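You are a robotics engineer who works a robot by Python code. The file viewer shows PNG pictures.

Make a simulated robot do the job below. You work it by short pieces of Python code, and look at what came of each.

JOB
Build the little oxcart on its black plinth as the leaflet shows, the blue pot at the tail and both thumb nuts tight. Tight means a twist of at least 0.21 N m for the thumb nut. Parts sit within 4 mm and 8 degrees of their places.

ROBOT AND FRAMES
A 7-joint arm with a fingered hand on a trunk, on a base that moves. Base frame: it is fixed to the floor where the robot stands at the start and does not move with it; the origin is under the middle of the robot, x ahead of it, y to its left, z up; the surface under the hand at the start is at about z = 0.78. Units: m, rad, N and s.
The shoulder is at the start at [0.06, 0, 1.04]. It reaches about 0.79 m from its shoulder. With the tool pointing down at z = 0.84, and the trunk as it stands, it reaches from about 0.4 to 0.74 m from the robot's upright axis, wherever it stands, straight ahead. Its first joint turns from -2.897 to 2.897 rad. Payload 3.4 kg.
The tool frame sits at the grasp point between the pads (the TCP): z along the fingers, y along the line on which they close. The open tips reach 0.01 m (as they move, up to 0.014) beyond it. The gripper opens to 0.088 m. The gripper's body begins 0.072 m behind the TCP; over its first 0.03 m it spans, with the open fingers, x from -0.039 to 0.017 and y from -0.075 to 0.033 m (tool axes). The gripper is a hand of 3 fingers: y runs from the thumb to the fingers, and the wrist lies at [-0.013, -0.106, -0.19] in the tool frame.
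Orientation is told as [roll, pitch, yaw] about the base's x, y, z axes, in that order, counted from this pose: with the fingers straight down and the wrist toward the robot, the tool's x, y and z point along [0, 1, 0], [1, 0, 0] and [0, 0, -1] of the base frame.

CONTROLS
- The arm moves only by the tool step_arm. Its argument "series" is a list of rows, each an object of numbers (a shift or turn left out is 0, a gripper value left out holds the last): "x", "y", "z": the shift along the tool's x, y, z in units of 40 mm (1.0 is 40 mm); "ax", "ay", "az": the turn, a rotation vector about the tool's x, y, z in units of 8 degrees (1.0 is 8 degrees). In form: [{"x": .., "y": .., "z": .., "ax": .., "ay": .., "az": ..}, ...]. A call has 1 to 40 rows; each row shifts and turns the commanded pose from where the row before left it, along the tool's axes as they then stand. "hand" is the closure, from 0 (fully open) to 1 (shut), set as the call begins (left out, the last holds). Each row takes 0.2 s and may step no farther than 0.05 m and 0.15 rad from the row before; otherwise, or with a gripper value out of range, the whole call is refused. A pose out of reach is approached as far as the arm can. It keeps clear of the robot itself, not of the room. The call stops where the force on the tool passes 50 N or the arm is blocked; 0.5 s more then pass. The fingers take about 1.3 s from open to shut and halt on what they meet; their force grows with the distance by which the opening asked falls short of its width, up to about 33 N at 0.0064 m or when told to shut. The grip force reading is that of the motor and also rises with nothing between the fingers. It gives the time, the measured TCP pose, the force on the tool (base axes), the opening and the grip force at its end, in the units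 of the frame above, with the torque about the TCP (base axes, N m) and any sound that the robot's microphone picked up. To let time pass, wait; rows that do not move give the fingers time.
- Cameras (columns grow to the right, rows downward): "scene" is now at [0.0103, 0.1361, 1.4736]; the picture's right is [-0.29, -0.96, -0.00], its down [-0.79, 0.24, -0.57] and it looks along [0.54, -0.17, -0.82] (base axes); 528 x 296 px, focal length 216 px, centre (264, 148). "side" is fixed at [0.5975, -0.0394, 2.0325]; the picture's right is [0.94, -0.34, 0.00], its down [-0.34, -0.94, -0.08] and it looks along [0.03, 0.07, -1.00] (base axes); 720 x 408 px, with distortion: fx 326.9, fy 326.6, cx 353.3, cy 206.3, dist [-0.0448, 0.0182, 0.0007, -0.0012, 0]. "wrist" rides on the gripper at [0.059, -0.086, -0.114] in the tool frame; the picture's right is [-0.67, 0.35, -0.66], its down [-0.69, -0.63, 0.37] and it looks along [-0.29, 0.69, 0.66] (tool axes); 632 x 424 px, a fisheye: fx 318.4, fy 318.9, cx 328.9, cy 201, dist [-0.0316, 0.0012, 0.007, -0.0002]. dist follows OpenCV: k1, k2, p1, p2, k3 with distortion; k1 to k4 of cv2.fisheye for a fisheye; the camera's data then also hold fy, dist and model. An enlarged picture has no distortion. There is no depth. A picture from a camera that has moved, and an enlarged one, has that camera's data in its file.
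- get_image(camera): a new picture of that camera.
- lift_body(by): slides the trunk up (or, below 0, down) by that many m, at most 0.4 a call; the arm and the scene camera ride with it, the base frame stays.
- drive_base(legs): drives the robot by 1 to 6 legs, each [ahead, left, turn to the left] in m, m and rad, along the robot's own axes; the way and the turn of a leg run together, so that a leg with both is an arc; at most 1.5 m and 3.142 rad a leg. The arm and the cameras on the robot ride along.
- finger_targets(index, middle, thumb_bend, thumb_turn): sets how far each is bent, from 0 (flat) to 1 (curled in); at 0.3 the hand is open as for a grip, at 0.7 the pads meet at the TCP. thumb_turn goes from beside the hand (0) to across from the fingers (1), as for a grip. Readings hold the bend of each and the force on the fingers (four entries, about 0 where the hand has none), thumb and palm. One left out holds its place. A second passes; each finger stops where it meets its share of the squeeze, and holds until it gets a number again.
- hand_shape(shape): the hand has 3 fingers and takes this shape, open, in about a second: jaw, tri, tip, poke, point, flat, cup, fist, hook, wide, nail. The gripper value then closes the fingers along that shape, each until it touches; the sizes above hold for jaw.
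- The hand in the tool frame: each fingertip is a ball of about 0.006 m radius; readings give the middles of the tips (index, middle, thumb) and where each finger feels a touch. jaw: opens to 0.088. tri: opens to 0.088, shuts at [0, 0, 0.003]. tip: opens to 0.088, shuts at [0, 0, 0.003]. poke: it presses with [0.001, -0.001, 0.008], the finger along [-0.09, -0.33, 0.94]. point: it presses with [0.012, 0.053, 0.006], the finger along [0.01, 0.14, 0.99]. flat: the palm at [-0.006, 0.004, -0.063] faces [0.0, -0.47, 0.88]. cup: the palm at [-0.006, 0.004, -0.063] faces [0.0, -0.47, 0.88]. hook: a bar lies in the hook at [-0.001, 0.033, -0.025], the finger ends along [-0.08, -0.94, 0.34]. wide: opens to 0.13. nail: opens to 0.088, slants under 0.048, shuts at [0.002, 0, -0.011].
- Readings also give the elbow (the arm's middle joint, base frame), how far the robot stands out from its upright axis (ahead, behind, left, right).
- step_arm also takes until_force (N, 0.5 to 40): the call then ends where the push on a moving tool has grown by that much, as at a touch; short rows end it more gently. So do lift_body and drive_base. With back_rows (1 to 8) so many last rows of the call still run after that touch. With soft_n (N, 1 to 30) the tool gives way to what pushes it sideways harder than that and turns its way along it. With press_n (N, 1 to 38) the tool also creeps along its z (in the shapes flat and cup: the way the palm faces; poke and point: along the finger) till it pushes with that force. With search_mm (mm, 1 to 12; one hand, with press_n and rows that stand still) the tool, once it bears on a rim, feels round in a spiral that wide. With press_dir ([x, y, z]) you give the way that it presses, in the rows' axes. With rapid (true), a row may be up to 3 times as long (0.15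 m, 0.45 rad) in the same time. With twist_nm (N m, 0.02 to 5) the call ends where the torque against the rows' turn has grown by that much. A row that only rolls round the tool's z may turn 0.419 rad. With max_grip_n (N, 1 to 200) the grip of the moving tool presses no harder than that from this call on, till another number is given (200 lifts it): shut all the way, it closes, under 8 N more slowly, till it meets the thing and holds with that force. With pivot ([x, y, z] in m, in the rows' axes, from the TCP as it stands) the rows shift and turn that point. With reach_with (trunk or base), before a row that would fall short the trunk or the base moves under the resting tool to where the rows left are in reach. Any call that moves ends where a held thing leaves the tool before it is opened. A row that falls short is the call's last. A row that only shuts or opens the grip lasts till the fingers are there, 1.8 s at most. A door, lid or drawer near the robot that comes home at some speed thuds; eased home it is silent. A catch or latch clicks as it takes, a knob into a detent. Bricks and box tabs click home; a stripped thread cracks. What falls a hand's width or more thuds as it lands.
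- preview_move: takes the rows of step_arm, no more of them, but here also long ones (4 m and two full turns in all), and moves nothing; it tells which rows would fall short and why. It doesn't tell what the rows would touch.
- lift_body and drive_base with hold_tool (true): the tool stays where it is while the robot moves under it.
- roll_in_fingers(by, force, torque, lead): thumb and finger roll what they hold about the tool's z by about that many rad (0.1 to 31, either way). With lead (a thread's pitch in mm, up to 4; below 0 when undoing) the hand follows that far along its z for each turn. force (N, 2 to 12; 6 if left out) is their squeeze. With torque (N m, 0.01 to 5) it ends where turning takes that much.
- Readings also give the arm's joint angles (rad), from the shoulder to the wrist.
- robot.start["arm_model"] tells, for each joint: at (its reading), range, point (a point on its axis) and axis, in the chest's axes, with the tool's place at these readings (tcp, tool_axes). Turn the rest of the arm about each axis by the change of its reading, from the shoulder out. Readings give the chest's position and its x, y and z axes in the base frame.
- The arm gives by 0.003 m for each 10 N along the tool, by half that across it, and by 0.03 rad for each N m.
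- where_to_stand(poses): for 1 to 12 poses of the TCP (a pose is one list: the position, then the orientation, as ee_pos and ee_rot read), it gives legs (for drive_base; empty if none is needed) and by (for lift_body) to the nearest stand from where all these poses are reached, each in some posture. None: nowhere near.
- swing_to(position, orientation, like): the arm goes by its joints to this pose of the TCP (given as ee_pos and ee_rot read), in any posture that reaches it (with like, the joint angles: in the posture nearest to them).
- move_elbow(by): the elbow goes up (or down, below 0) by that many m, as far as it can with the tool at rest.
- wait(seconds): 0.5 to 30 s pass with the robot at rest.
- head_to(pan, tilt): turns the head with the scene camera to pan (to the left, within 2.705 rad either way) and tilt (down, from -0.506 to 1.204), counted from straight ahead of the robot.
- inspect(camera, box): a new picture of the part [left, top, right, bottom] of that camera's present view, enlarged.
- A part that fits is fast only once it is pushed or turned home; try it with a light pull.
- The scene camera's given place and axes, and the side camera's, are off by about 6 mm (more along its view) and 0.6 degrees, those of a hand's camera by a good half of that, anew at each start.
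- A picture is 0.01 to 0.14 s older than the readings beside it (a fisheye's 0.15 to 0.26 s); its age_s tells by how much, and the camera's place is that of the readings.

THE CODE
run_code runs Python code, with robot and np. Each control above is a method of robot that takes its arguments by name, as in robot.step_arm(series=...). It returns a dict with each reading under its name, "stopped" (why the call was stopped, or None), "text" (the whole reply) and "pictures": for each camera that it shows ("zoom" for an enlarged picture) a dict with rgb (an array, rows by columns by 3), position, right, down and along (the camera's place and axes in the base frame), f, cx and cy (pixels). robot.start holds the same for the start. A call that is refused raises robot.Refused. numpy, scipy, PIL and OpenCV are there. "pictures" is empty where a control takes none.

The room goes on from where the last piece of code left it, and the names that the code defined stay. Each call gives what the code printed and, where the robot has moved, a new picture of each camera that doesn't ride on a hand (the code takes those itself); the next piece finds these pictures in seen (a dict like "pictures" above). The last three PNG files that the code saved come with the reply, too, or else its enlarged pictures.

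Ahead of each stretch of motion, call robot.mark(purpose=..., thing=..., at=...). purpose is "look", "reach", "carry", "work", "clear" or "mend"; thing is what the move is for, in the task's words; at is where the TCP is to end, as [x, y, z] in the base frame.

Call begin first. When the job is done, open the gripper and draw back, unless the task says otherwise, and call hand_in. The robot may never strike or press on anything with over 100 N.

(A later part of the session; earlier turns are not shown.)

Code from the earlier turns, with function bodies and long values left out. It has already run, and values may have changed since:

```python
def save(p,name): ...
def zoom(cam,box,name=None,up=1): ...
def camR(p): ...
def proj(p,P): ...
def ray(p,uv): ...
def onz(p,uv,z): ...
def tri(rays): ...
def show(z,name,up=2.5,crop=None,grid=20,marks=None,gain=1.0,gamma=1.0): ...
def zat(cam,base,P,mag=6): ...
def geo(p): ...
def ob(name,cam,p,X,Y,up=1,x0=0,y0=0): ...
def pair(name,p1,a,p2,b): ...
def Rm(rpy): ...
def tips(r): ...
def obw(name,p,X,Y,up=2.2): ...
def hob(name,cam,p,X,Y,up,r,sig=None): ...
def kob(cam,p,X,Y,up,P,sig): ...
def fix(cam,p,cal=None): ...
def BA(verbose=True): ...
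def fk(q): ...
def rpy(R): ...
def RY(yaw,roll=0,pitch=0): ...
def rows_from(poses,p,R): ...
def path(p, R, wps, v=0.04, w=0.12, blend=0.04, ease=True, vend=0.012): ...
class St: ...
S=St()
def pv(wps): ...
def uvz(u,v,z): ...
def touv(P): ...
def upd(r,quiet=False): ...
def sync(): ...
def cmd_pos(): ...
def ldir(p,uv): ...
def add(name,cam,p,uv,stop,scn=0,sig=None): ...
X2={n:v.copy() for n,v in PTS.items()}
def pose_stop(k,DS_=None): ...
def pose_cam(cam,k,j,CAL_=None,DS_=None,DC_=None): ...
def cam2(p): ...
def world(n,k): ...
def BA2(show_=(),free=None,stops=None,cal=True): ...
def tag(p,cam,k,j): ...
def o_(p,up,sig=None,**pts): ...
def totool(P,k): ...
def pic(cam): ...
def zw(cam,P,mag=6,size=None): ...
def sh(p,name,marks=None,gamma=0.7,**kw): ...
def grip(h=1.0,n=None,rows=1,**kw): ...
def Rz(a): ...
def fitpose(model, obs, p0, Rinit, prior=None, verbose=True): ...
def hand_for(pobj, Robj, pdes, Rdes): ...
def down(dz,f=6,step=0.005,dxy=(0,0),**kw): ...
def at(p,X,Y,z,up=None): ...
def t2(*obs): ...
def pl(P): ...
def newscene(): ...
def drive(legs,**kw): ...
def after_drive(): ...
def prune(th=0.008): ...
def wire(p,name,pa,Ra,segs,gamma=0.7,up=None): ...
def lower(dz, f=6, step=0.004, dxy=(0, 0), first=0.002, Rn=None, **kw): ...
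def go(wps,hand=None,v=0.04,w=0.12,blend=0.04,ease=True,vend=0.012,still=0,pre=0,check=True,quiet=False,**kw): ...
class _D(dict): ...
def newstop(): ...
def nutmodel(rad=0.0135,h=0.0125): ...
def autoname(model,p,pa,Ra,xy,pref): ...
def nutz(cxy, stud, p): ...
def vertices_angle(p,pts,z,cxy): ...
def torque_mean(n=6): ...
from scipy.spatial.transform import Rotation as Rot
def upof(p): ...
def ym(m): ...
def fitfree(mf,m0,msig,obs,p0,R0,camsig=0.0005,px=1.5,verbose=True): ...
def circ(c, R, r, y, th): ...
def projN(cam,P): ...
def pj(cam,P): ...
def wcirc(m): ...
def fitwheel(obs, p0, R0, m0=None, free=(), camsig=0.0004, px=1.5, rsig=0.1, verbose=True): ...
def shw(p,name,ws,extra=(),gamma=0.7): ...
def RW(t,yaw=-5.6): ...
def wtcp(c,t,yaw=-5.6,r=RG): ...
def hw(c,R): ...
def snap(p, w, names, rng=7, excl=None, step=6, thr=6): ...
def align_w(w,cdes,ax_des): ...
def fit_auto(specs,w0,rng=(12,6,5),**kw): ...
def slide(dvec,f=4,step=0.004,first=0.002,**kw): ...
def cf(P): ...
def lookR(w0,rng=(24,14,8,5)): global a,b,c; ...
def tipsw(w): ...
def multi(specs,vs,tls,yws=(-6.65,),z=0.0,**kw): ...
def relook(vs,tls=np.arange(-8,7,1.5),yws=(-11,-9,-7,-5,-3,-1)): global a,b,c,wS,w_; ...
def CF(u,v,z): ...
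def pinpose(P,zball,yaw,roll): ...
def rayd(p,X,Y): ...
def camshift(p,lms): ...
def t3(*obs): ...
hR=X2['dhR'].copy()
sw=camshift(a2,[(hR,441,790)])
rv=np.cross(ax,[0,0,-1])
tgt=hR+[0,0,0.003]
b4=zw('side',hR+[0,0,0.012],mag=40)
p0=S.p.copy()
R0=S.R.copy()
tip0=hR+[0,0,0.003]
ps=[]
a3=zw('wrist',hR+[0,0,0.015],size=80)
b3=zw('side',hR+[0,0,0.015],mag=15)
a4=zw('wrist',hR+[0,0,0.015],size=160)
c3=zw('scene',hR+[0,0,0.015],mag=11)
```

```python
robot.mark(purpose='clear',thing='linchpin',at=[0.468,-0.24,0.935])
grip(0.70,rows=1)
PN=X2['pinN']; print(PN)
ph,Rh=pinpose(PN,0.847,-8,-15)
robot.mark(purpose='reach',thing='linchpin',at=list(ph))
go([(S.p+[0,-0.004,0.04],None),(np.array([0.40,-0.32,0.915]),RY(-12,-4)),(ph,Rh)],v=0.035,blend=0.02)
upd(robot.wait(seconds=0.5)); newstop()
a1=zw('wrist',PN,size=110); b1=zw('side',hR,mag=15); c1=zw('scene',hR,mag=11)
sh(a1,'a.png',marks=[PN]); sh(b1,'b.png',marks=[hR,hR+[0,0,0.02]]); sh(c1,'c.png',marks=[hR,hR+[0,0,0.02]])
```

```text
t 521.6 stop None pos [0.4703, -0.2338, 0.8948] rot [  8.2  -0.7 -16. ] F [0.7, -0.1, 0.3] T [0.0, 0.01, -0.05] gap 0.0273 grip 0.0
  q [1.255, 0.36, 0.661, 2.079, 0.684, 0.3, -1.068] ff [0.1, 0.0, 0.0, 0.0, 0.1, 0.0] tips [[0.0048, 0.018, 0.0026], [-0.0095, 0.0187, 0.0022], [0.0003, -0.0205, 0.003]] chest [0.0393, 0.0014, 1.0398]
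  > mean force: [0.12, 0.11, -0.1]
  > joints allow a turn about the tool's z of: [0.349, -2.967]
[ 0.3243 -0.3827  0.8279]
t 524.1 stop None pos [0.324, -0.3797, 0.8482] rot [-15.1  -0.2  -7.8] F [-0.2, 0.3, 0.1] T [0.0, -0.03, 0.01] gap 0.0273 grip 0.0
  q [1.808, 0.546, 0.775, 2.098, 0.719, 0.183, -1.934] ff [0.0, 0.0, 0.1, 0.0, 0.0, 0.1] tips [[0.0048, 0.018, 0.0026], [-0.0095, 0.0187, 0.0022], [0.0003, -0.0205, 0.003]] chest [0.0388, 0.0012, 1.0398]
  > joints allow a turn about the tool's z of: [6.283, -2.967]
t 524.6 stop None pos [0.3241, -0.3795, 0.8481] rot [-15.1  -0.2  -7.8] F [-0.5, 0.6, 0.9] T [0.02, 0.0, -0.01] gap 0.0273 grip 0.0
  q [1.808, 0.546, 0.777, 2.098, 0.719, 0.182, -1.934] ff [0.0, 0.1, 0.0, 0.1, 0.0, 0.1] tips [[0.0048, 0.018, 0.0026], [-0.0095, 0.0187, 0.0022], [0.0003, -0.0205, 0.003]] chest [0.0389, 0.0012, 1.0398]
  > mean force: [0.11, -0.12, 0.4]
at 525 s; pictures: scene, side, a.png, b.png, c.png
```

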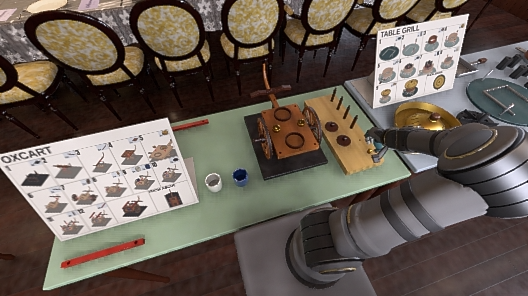

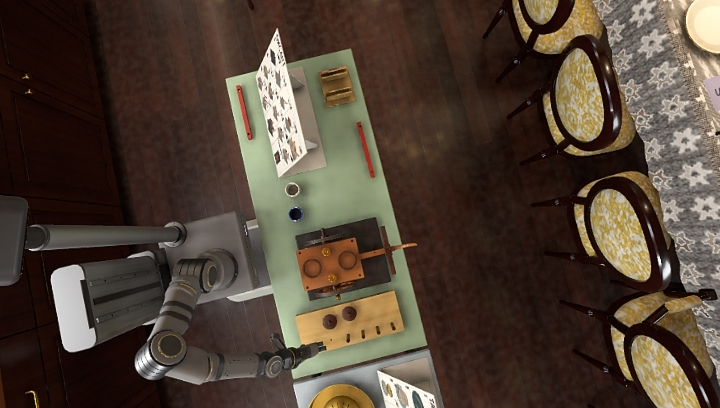

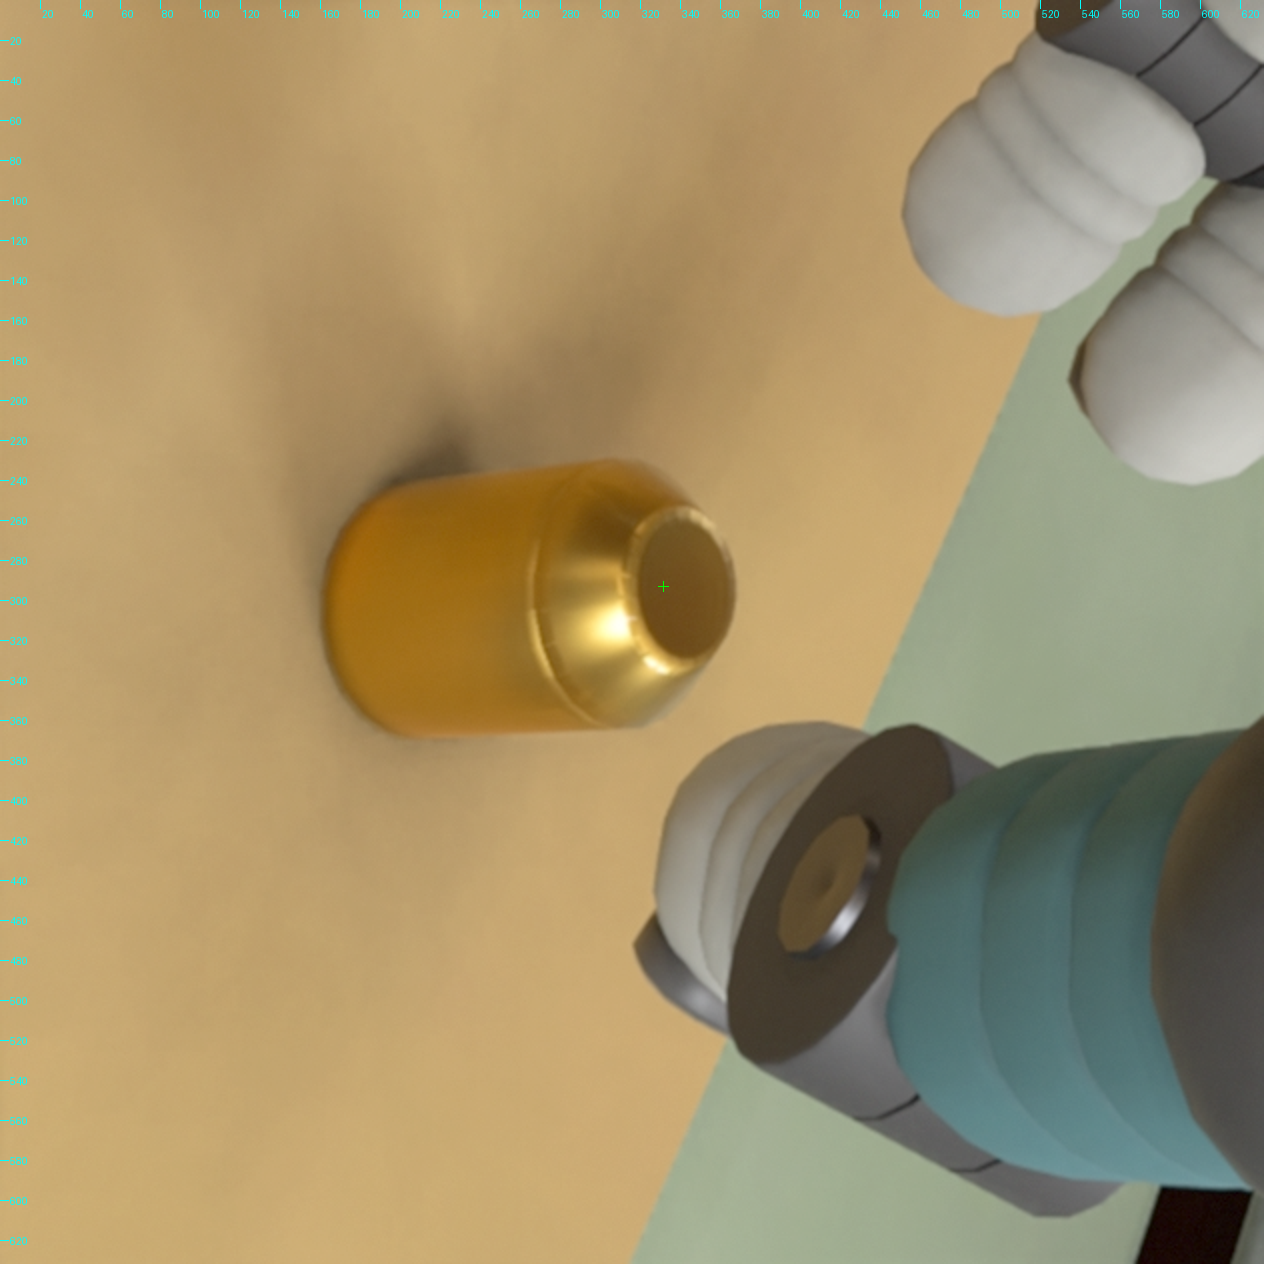

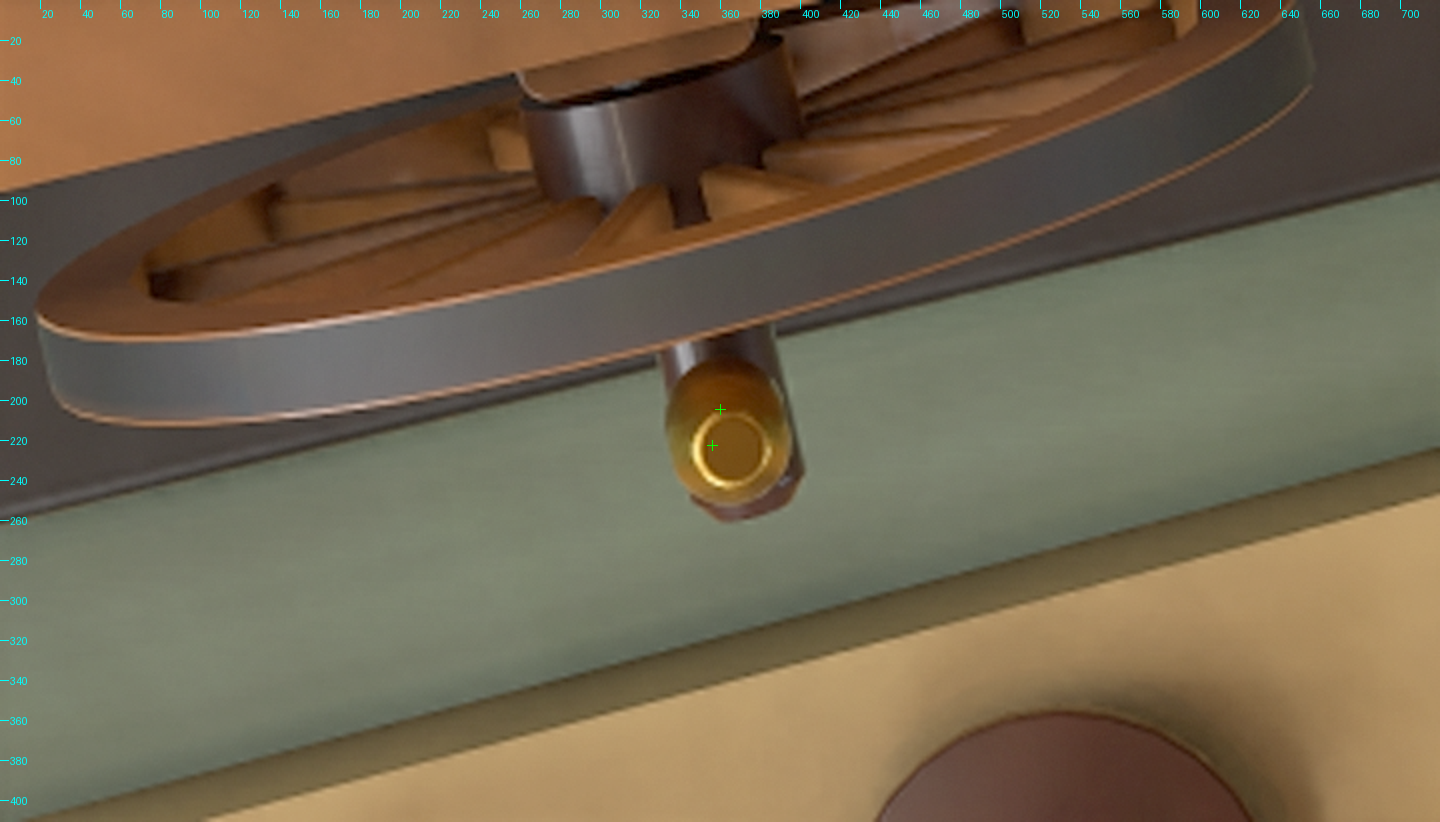

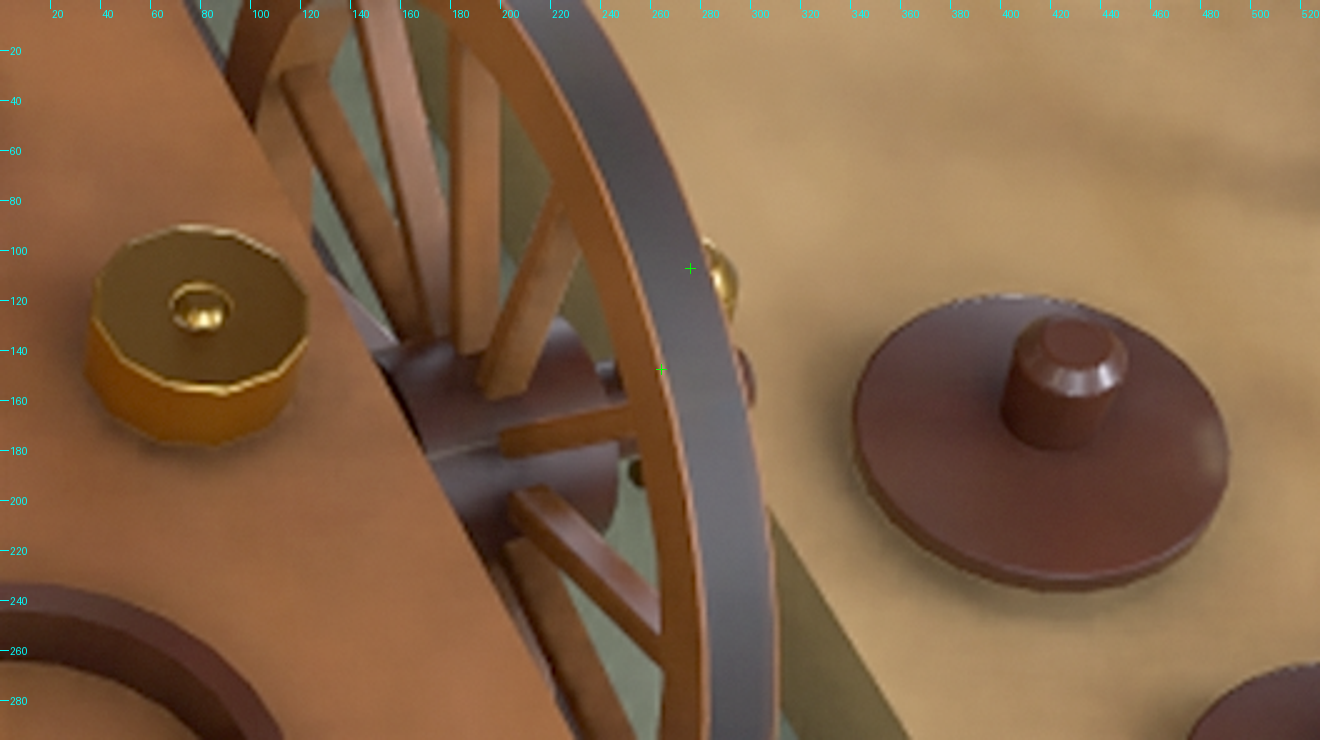

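```python
Pn=at(a1,685,588,0.8279); print(Pn,Pn-PN)
pg,Rg=pinpose(Pn,0.8193,-8,-15)
robot.mark(purpose='reach',thing='linchpin',at=list(pg))
lower(S.p[2]-pg[2],f=3,step=0.006,dxy=(pg-S.p)[:2],first=0.004)
grip(1.0,n=9)
upd(robot.wait(seconds=0.5)); newstop()
a1=zw('wrist',PN,size=110); sh(a1,'a.png',marks=[Pn])
```

```text
[ 0.3251 -0.3841  0.8279] [ 0.0008 -0.0014  0.    ]
t 526.3 stop None pos [0.3258, -0.3819, 0.8217] rot [-15.1  -0.2  -7.8] F [0.4, -0.7, 0.2] T [0.02, -0.01, 0.0] gap 0.0273 grip 0.1
  q [1.815, 0.665, 0.787, 2.082, 0.691, 0.101, -1.979] ff [0.0, 0.1, 0.0, 0.0, 0.0, 0.1] tips [[0.0048, 0.018, 0.0026], [-0.0095, 0.0187, 0.0022], [0.0003, -0.0205, 0.003]] chest [0.0389, 0.0012, 1.0398]
  > joints allow a turn about the tool's z of: [6.283, -2.967]
t 527.9 stop None pos [0.3259, -0.3818, 0.8216] rot [-15.1  -0.2  -7.9] F [0.1, -0.2, -0.2] T [0.0, -0.02, 0.0] gap 0.0043 grip 8.9
  q [1.813, 0.665, 0.785, 2.08, 0.693, 0.103, -1.979] ff [7.5, 2.3, 0.0, 0.0, 9.1, 0.0] tips [[0.0052, 0.0082, 0.0044], [-0.0092, 0.0073, 0.003], [-0.0004, -0.0114, 0.0014]] chest [0.0389, 0.0013, 1.0398]
  > mean force: [-0.42, 0.23, 0.2]
  > touch: [[0.0042, 0.0056, 0.0033], [-0.0065, 0.0038, 0.0026], [-0.0012, -0.0068, 0.003]]
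  > joints allow a turn about the tool's z of: [6.283, -2.967]
t 528.4 stop None pos [0.326, -0.382, 0.8215] rot [-15.1  -0.2  -7.9] F [-0.4, -0.5, -1.4] T [0.02, 0.01, 0.0] gap 0.0047 grip 8.7
  q [1.813, 0.665, 0.785, 2.08, 0.693, 0.101, -1.979] ff [7.4, 2.2, 0.0, 0.0, 9.0, 0.1] tips [[0.0062, 0.0083, 0.004], [-0.0098, 0.0062, 0.0027], [-0.0004, -0.0114, 0.0014]] chest [0.0389, 0.0012, 1.0398]
  > mean force: [-0.29, 0.19, -0.15]
  > touch: [[0.004, 0.0052, 0.0043], [-0.0059, 0.0041, 0.0018], [-0.0012, -0.007, 0.0033]]
at 528 s; pictures: scene, side, a.png
```

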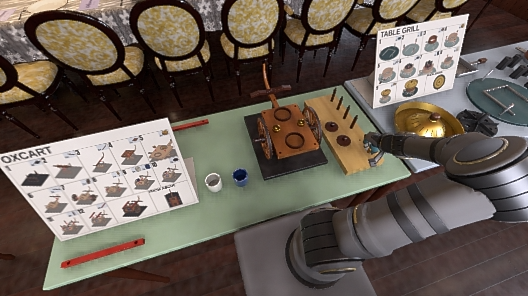

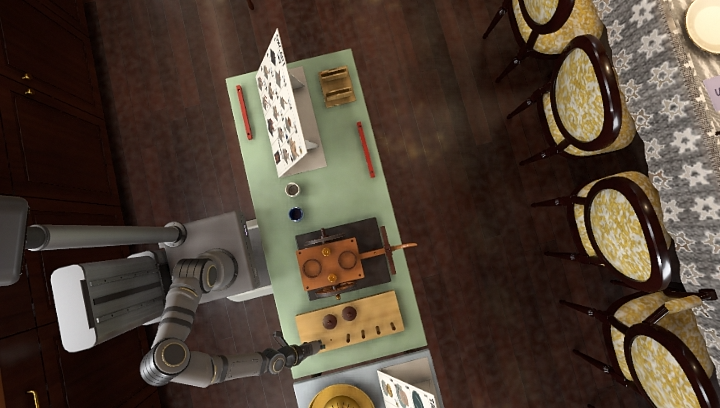

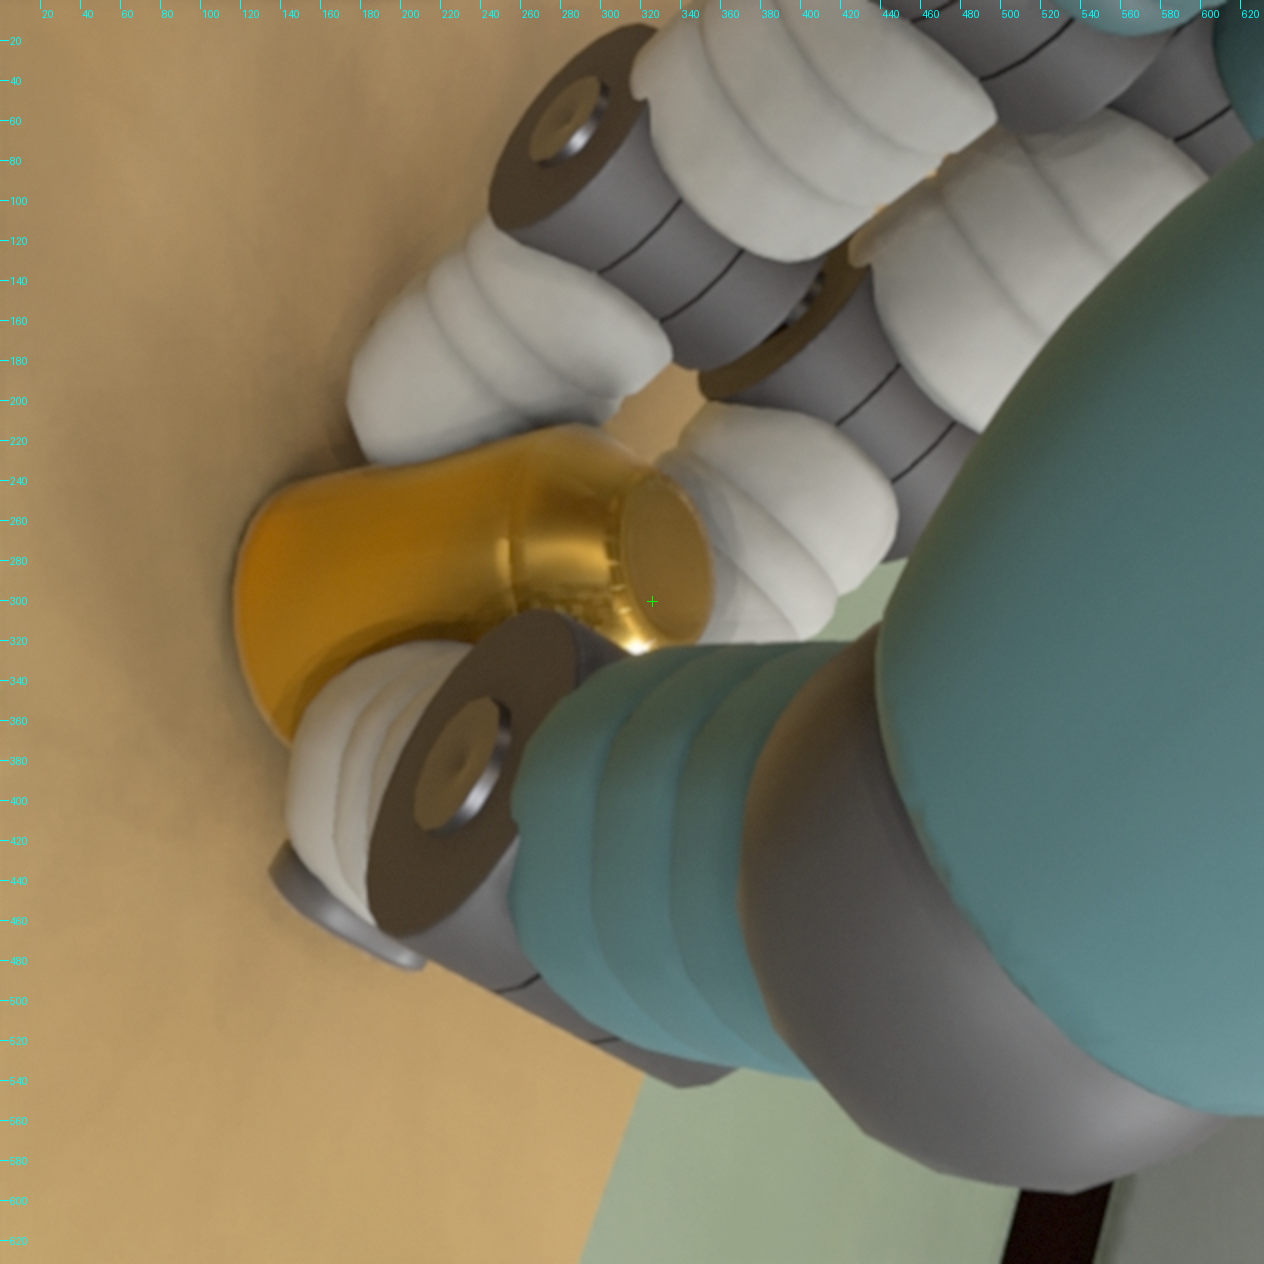

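```python
hL=X2['dhL']
robot.mark(purpose='carry',thing='linchpin',at=[0.494,-0.005,0.93])
go([(S.p+[0,0,0.04],None)],v=0.008,vend=0.004)
upd(robot.wait(seconds=0.5)); newstop()
a1=zw('wrist',S.p+[0,0,-0.01],size=120); c1=zw('scene',S.p+[0,0,-0.01],mag=11); b1=zw('side',S.p+[0,0,-0.01],mag=15)
mk=[Pn+[0,0,0.04],Pn+[0,0,0.0]]
sh(a1,'a.png',marks=mk); sh(c1,'c.png',marks=mk); sh(b1,'b.png',marks=mk)
```

```text
t 530.1 stop None pos [0.3262, -0.3809, 0.8612] rot [-15.1  -0.2  -7.9] F [0.6, 0.6, -0.2] T [0.03, 0.01, -0.01] gap 0.0057 grip 5.9
  q [1.789, 0.499, 0.761, 2.087, 0.705, 0.222, -1.885] ff [6.1, 1.2, 0.1, 0.1, 6.3, 0.0] tips [[0.0062, 0.0083, 0.004], [-0.0098, 0.0062, 0.0027], [-0.0003, -0.0122, 0.0024]] chest [0.039, 0.0013, 1.0398]
  > touch: [[0.0042, 0.0056, 0.0037], [-0.0059, 0.0037, 0.0021], [0.0, -0.0077, 0.0037]]
  > joints allow a turn about the tool's z of: [6.283, -2.967]
t 530.6 stop None pos [0.326, -0.3811, 0.8612] rot [-15.1  -0.2  -7.9] F [0.0, -0.2, 0.4] T [-0.02, 0.01, 0.0] gap 0.0057 grip 6.3
  q [1.791, 0.501, 0.761, 2.087, 0.705, 0.222, -1.885] ff [6.1, 1.4, 0.0, 0.0, 6.4, 0.0] tips [[0.0062, 0.0083, 0.004], [-0.0098, 0.0062, 0.0027], [-0.0003, -0.0122, 0.0024]] chest [0.039, 0.0012, 1.0398]
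  > mean force: [0.23, 0.26, -0.24]
  > touch: [[0.0032, 0.0052, 0.004], [-0.0061, 0.0039, 0.0019], [0.0007, -0.0065, 0.0029]]
at 531 s; pictures: scene, side, a.png, c.png, b.png
```

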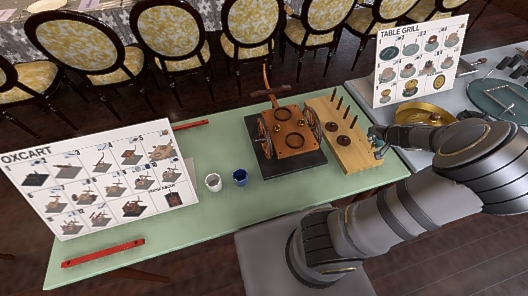

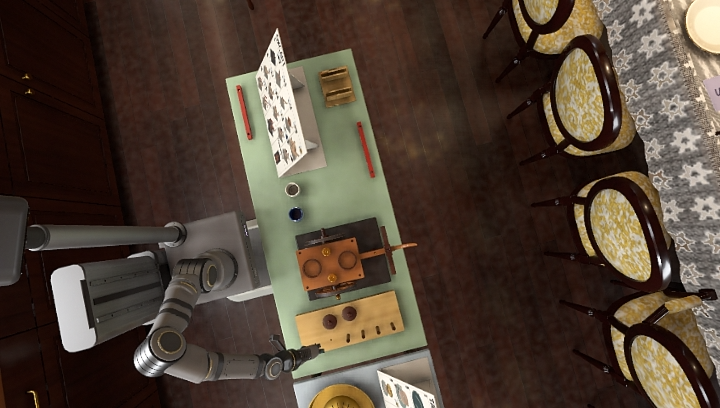

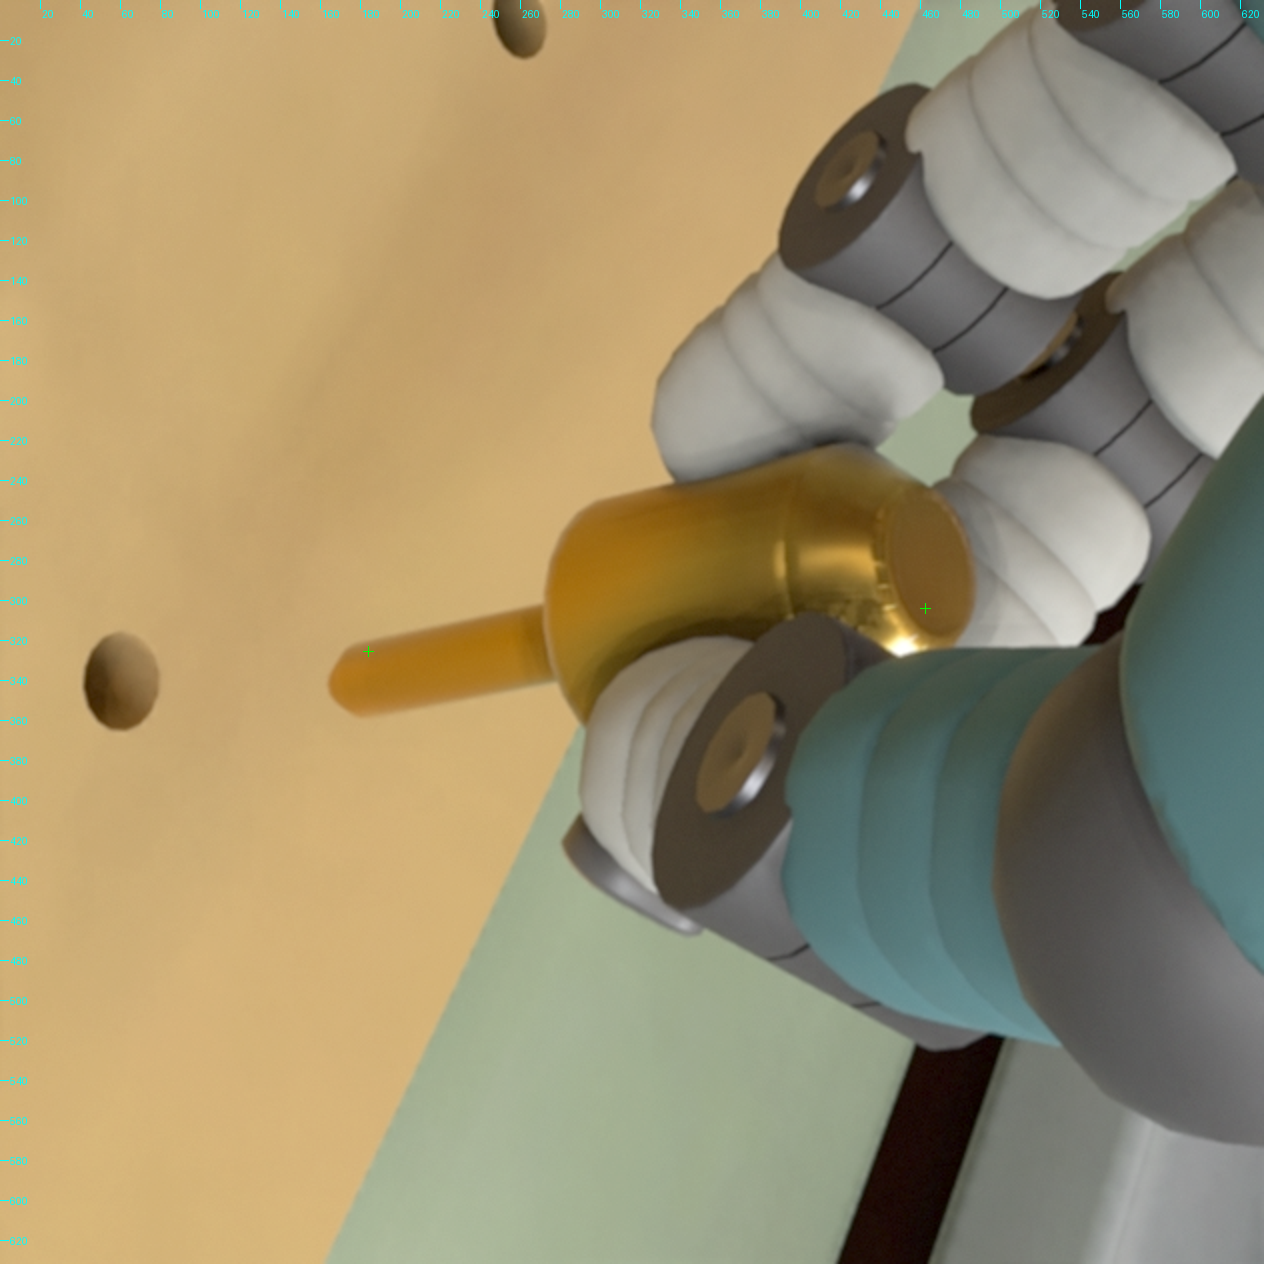

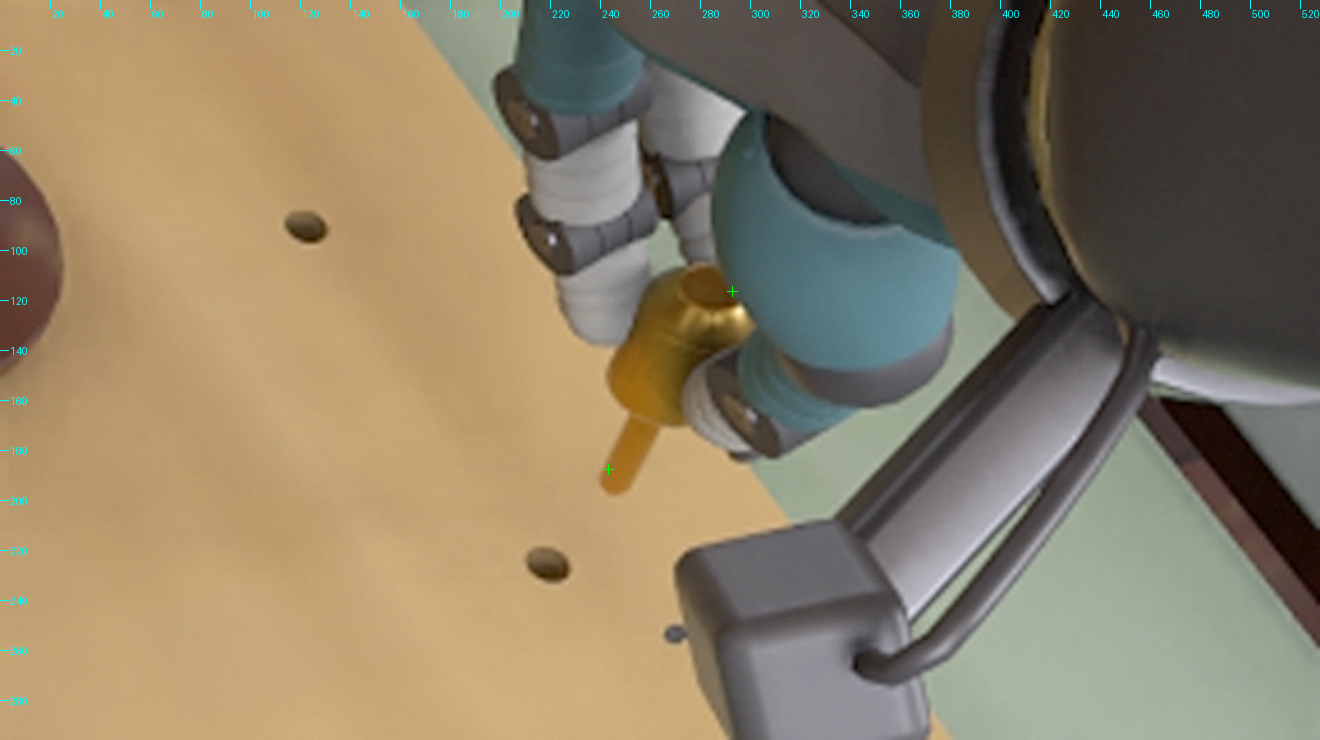

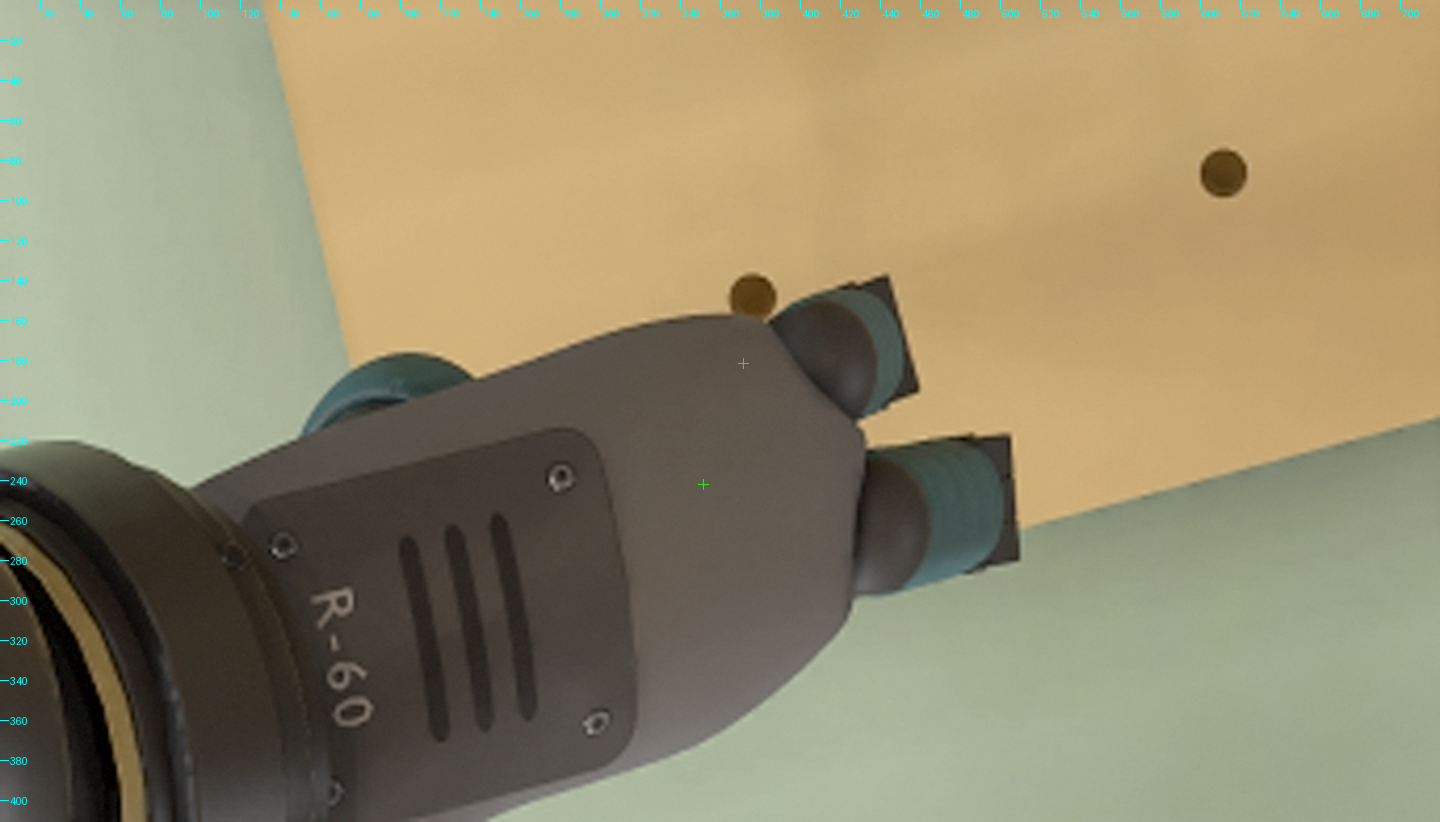

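```python
ph,Rh=pinpose(hL,0.927,2,-11)
robot.mark(purpose='carry',thing='linchpin',at=list(ph))
go([(np.array([0.36,-0.29,0.99]),RY(-6,-14)),(np.array([0.485,0.012,1.005]),Rh),(ph+[0,0.002,0.015],Rh),(ph,Rh)],v=0.035,blend=0.035,vend=0.008)
upd(robot.wait(seconds=0.5)); newstop()
a1=zw('wrist',hL+[0,0,0.025],size=110); c1=zw('scene',hL+[0,0,0.025],mag=11); b1=zw('side',hL+[0,0,0.02],mag=15)
mk=[hL,hL+[0,0,0.012],hL+[0,0,0.053]]
sh(a1,'a.png',marks=mk); sh(c1,'c.png',marks=mk); sh(b1,'b.png',marks=mk)
```

```text
t 535.5 stop None pos [0.4944, -0.0035, 0.9293] rot [-11.   -0.1   1.9] F [-0.4, 0.3, -0.9] T [0.0, -0.01, 0.01] gap 0.0036 grip 9.1
  q [1.527, -0.757, 1.47, 2.295, 1.374, 0.565, -1.11] ff [7.9, 3.8, 0.1, 0.1, 8.6, 0.0] tips [[0.0047, 0.0078, 0.0036], [-0.0087, 0.0067, 0.0047], [0.0001, -0.0117, 0.0023]] chest [0.0402, 0.0023, 1.0394]
  > touch: [[0.0024, 0.0051, 0.0039], [-0.0057, 0.0042, 0.0034], [-0.0007, -0.0068, 0.0031]]
  > joints allow a turn about the tool's z of: [3.491, -2.793]
t 536.0 stop None pos [0.4943, -0.0035, 0.9293] rot [-11.   -0.1   1.9] F [0.2, 0.3, -0.5] T [0.04, 0.0, -0.01] gap 0.0036 grip 9.3
  q [1.527, -0.757, 1.47, 2.295, 1.374, 0.565, -1.11] ff [8.0, 3.8, 0.0, 0.1, 8.7, 0.1] tips [[0.0047, 0.0078, 0.0036], [-0.0087, 0.0067, 0.0047], [0.0001, -0.0117, 0.0023]] chest [0.0402, 0.0024, 1.0394]
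  > mean force: [0.2, 0.29, -0.33]
  > touch: [[0.0032, 0.0052, 0.0041], [-0.0063, 0.0037, 0.0023], [-0.0009, -0.0071, 0.003]]
at 536 s; pictures: scene, side, a.png, c.png, b.png
```

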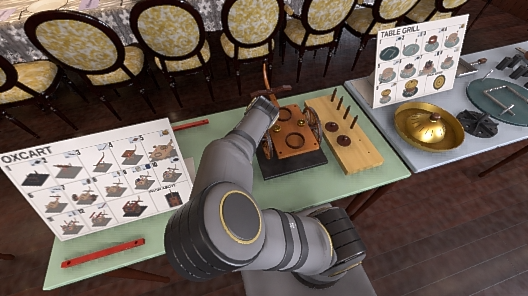

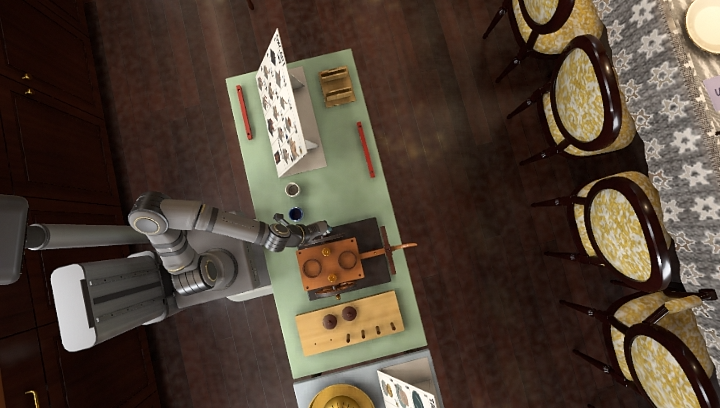

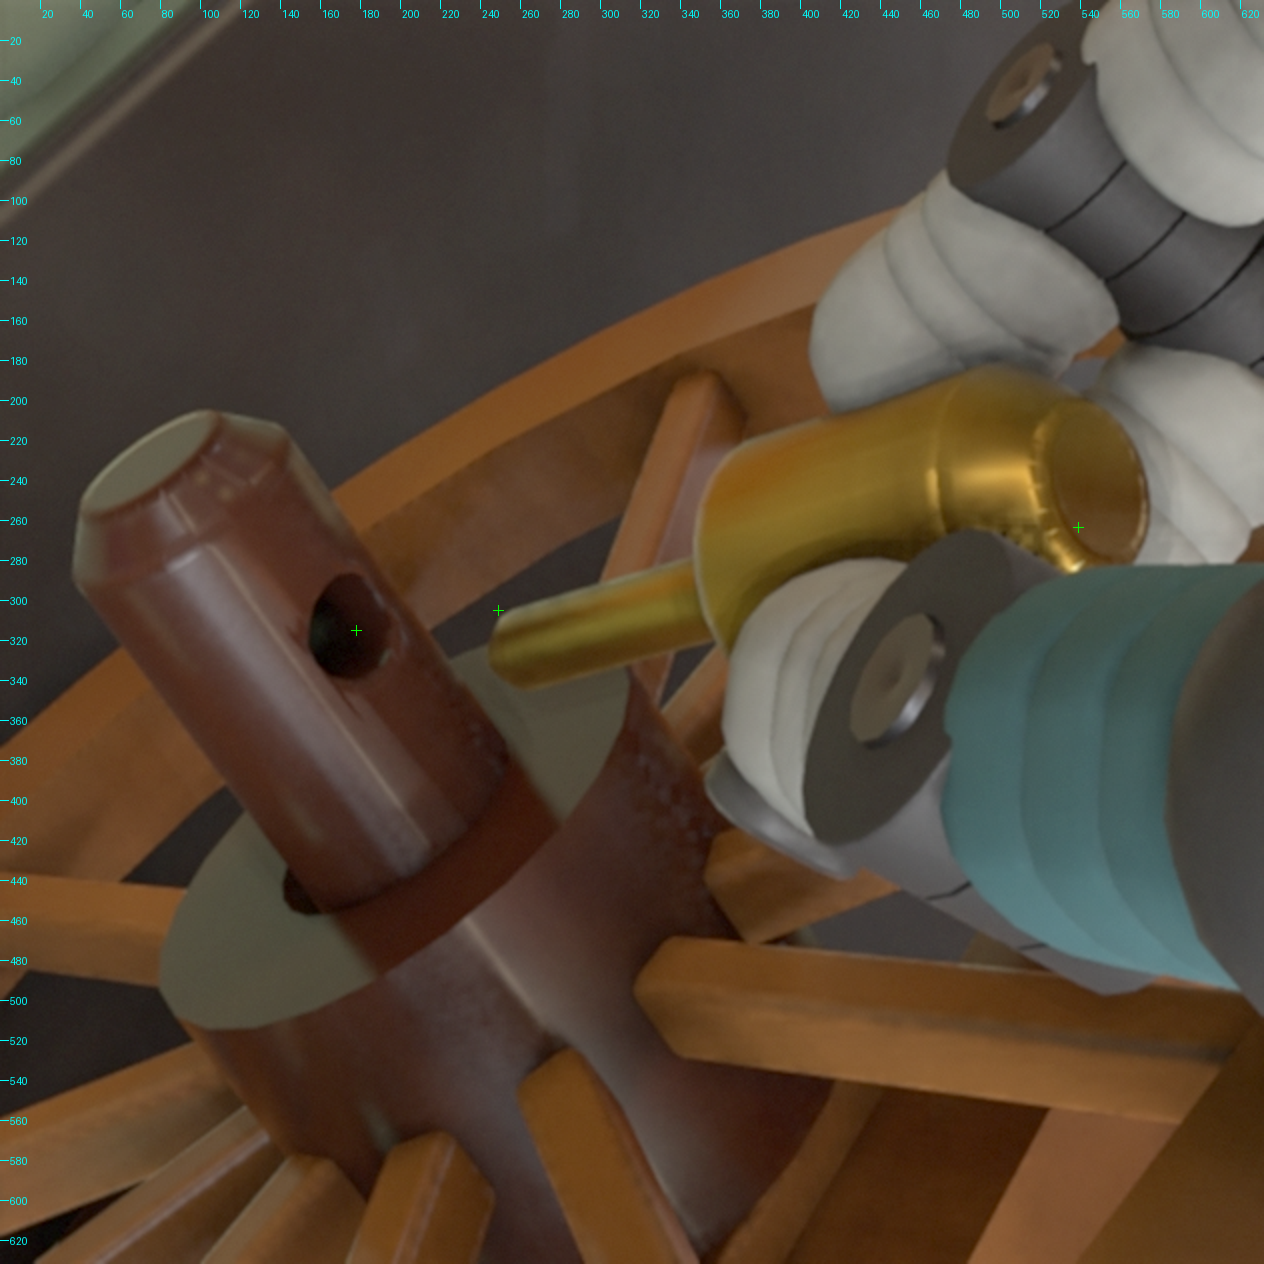

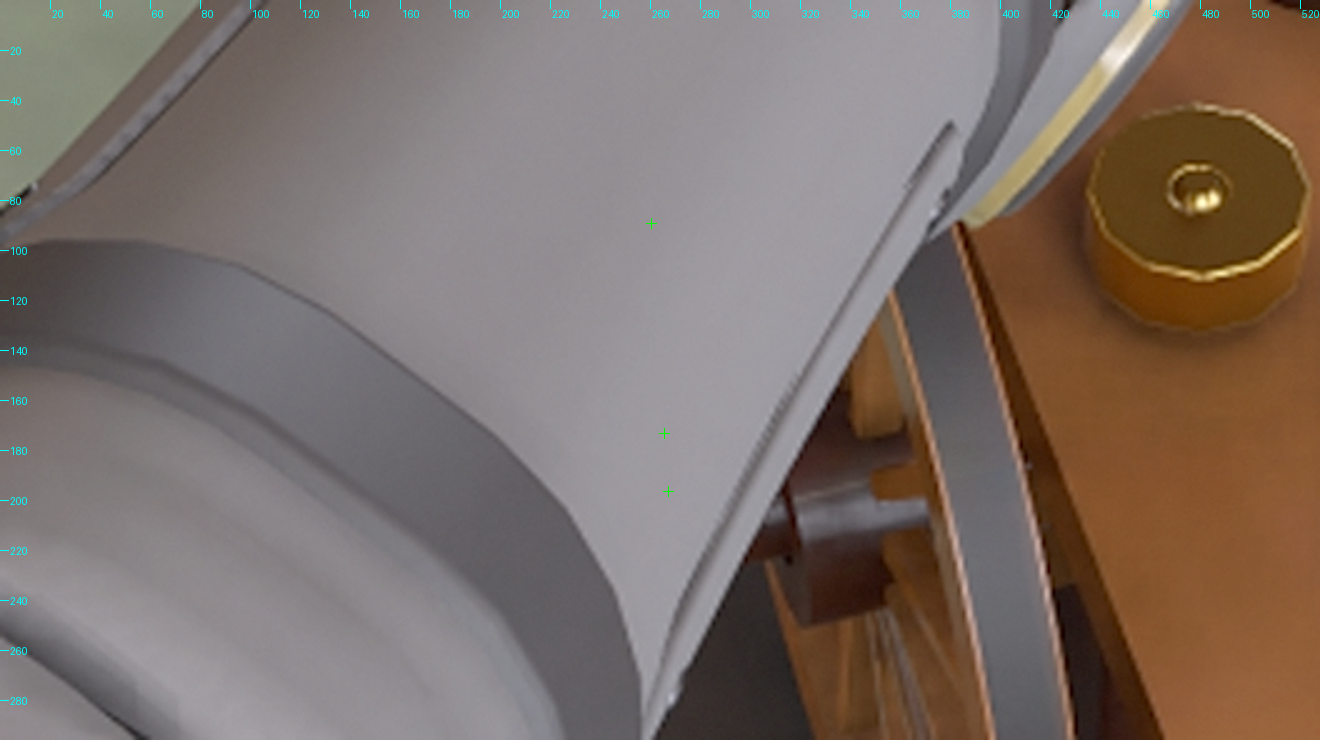

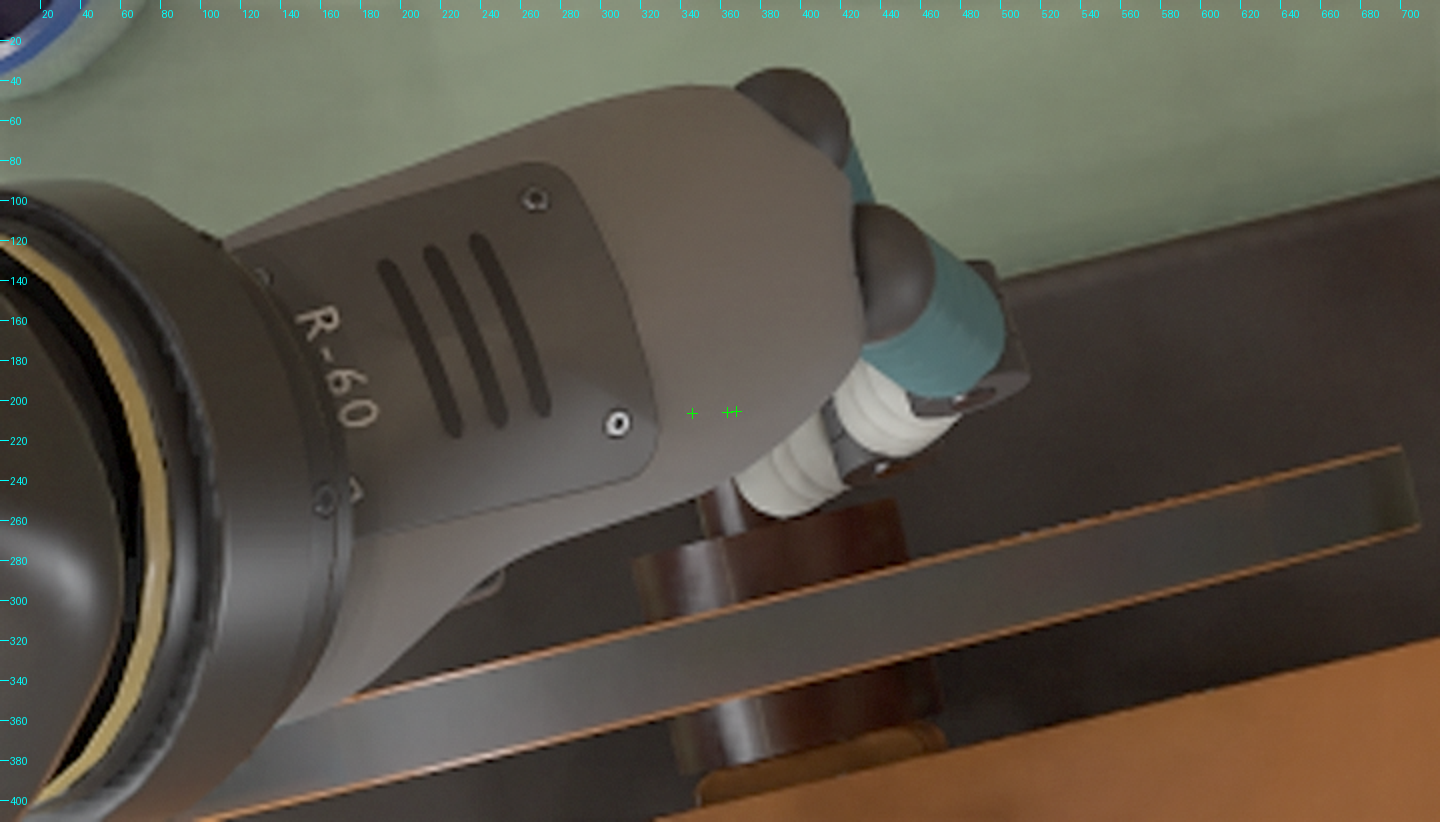

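```python
from scipy.optimize import least_squares
def circ(P,ax,r,n=48):
    e1=np.cross(ax,[1,0.1,0]); e1/=np.linalg.norm(e1); e2=np.cross(ax,e1)
    t=np.linspace(0,2*np.pi,n,endpoint=False); return P+r*(np.outer(np.cos(t),e1)+np.outer(np.sin(t),e2))
def pinfit(p,topuv,tipuv,sw,L=0.0407,gc=(-0.0012,-0.0005,0.003)):
    o,d1=rayd(p,*topuv); o,d2=rayd(p,*tipuv); G=S.p+S.R@np.array(gc)
    def f(s):
        A=o+s[0]*d1; B=o+s[1]*d2; ax=(B-A)/np.linalg.norm(B-A); e=(G-A)-((G-A)@ax)*ax
        return np.r_[(np.linalg.norm(B-A)-L)*1e4,e*1e3]
    s0=np.linalg.norm(G-o); s=least_squares(f,[s0-0.005,s0+0.025]).x
    print('res',f(s).round(2))
    return o+s[0]*d1+sw,o+s[1]*d2+sw
def overlay(p,name,curves,gamma=0.7):
    import cv2
    u=upof(p); im=(255*(p['rgb']/255.)**gamma).astype(np.uint8); im=cv2.resize(im,None,fx=u,fy=u,interpolation=cv2.INTER_CUBIC).copy()
    for c in curves:
        q=pj(cam2(p),np.array(c))*u
        for x,y in q: cv2.circle(im,(int(round(x)),int(round(y))),1,(0,255,0),-1)
    from PIL import Image; Image.fromarray(im).save(name)
sw=camshift(a1,[(hL,351,626)]); print('sw',sw)
top,tip=pinfit(a1,(1098,483),(522,650),sw)
ax=(tip-top)/np.linalg.norm(tip-top); print((top-hL)*1e3,(tip-hL)*1e3,np.degrees(ax[:2]))
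cv=[circ(top-sw,ax,0.0036),circ(top-sw+ax*0.0048,ax,0.0065),circ(top-sw+ax*0.0197,ax,0.0065),circ(tip-sw,ax,0.002),circ(hL-sw,np.array([0,0,1.]),0.00265)]
overlay(a1,'a.png',cv)
```

```text
sw [-0.     -0.0003  0.0002]
res [ 0.   -0.18 -0.23  0.03]
[ 0.9357  1.3594 55.0344] [-2.0882 -1.5257 14.5496] [-4.2569 -4.0615]
at 536 s; pictures: a.png
```

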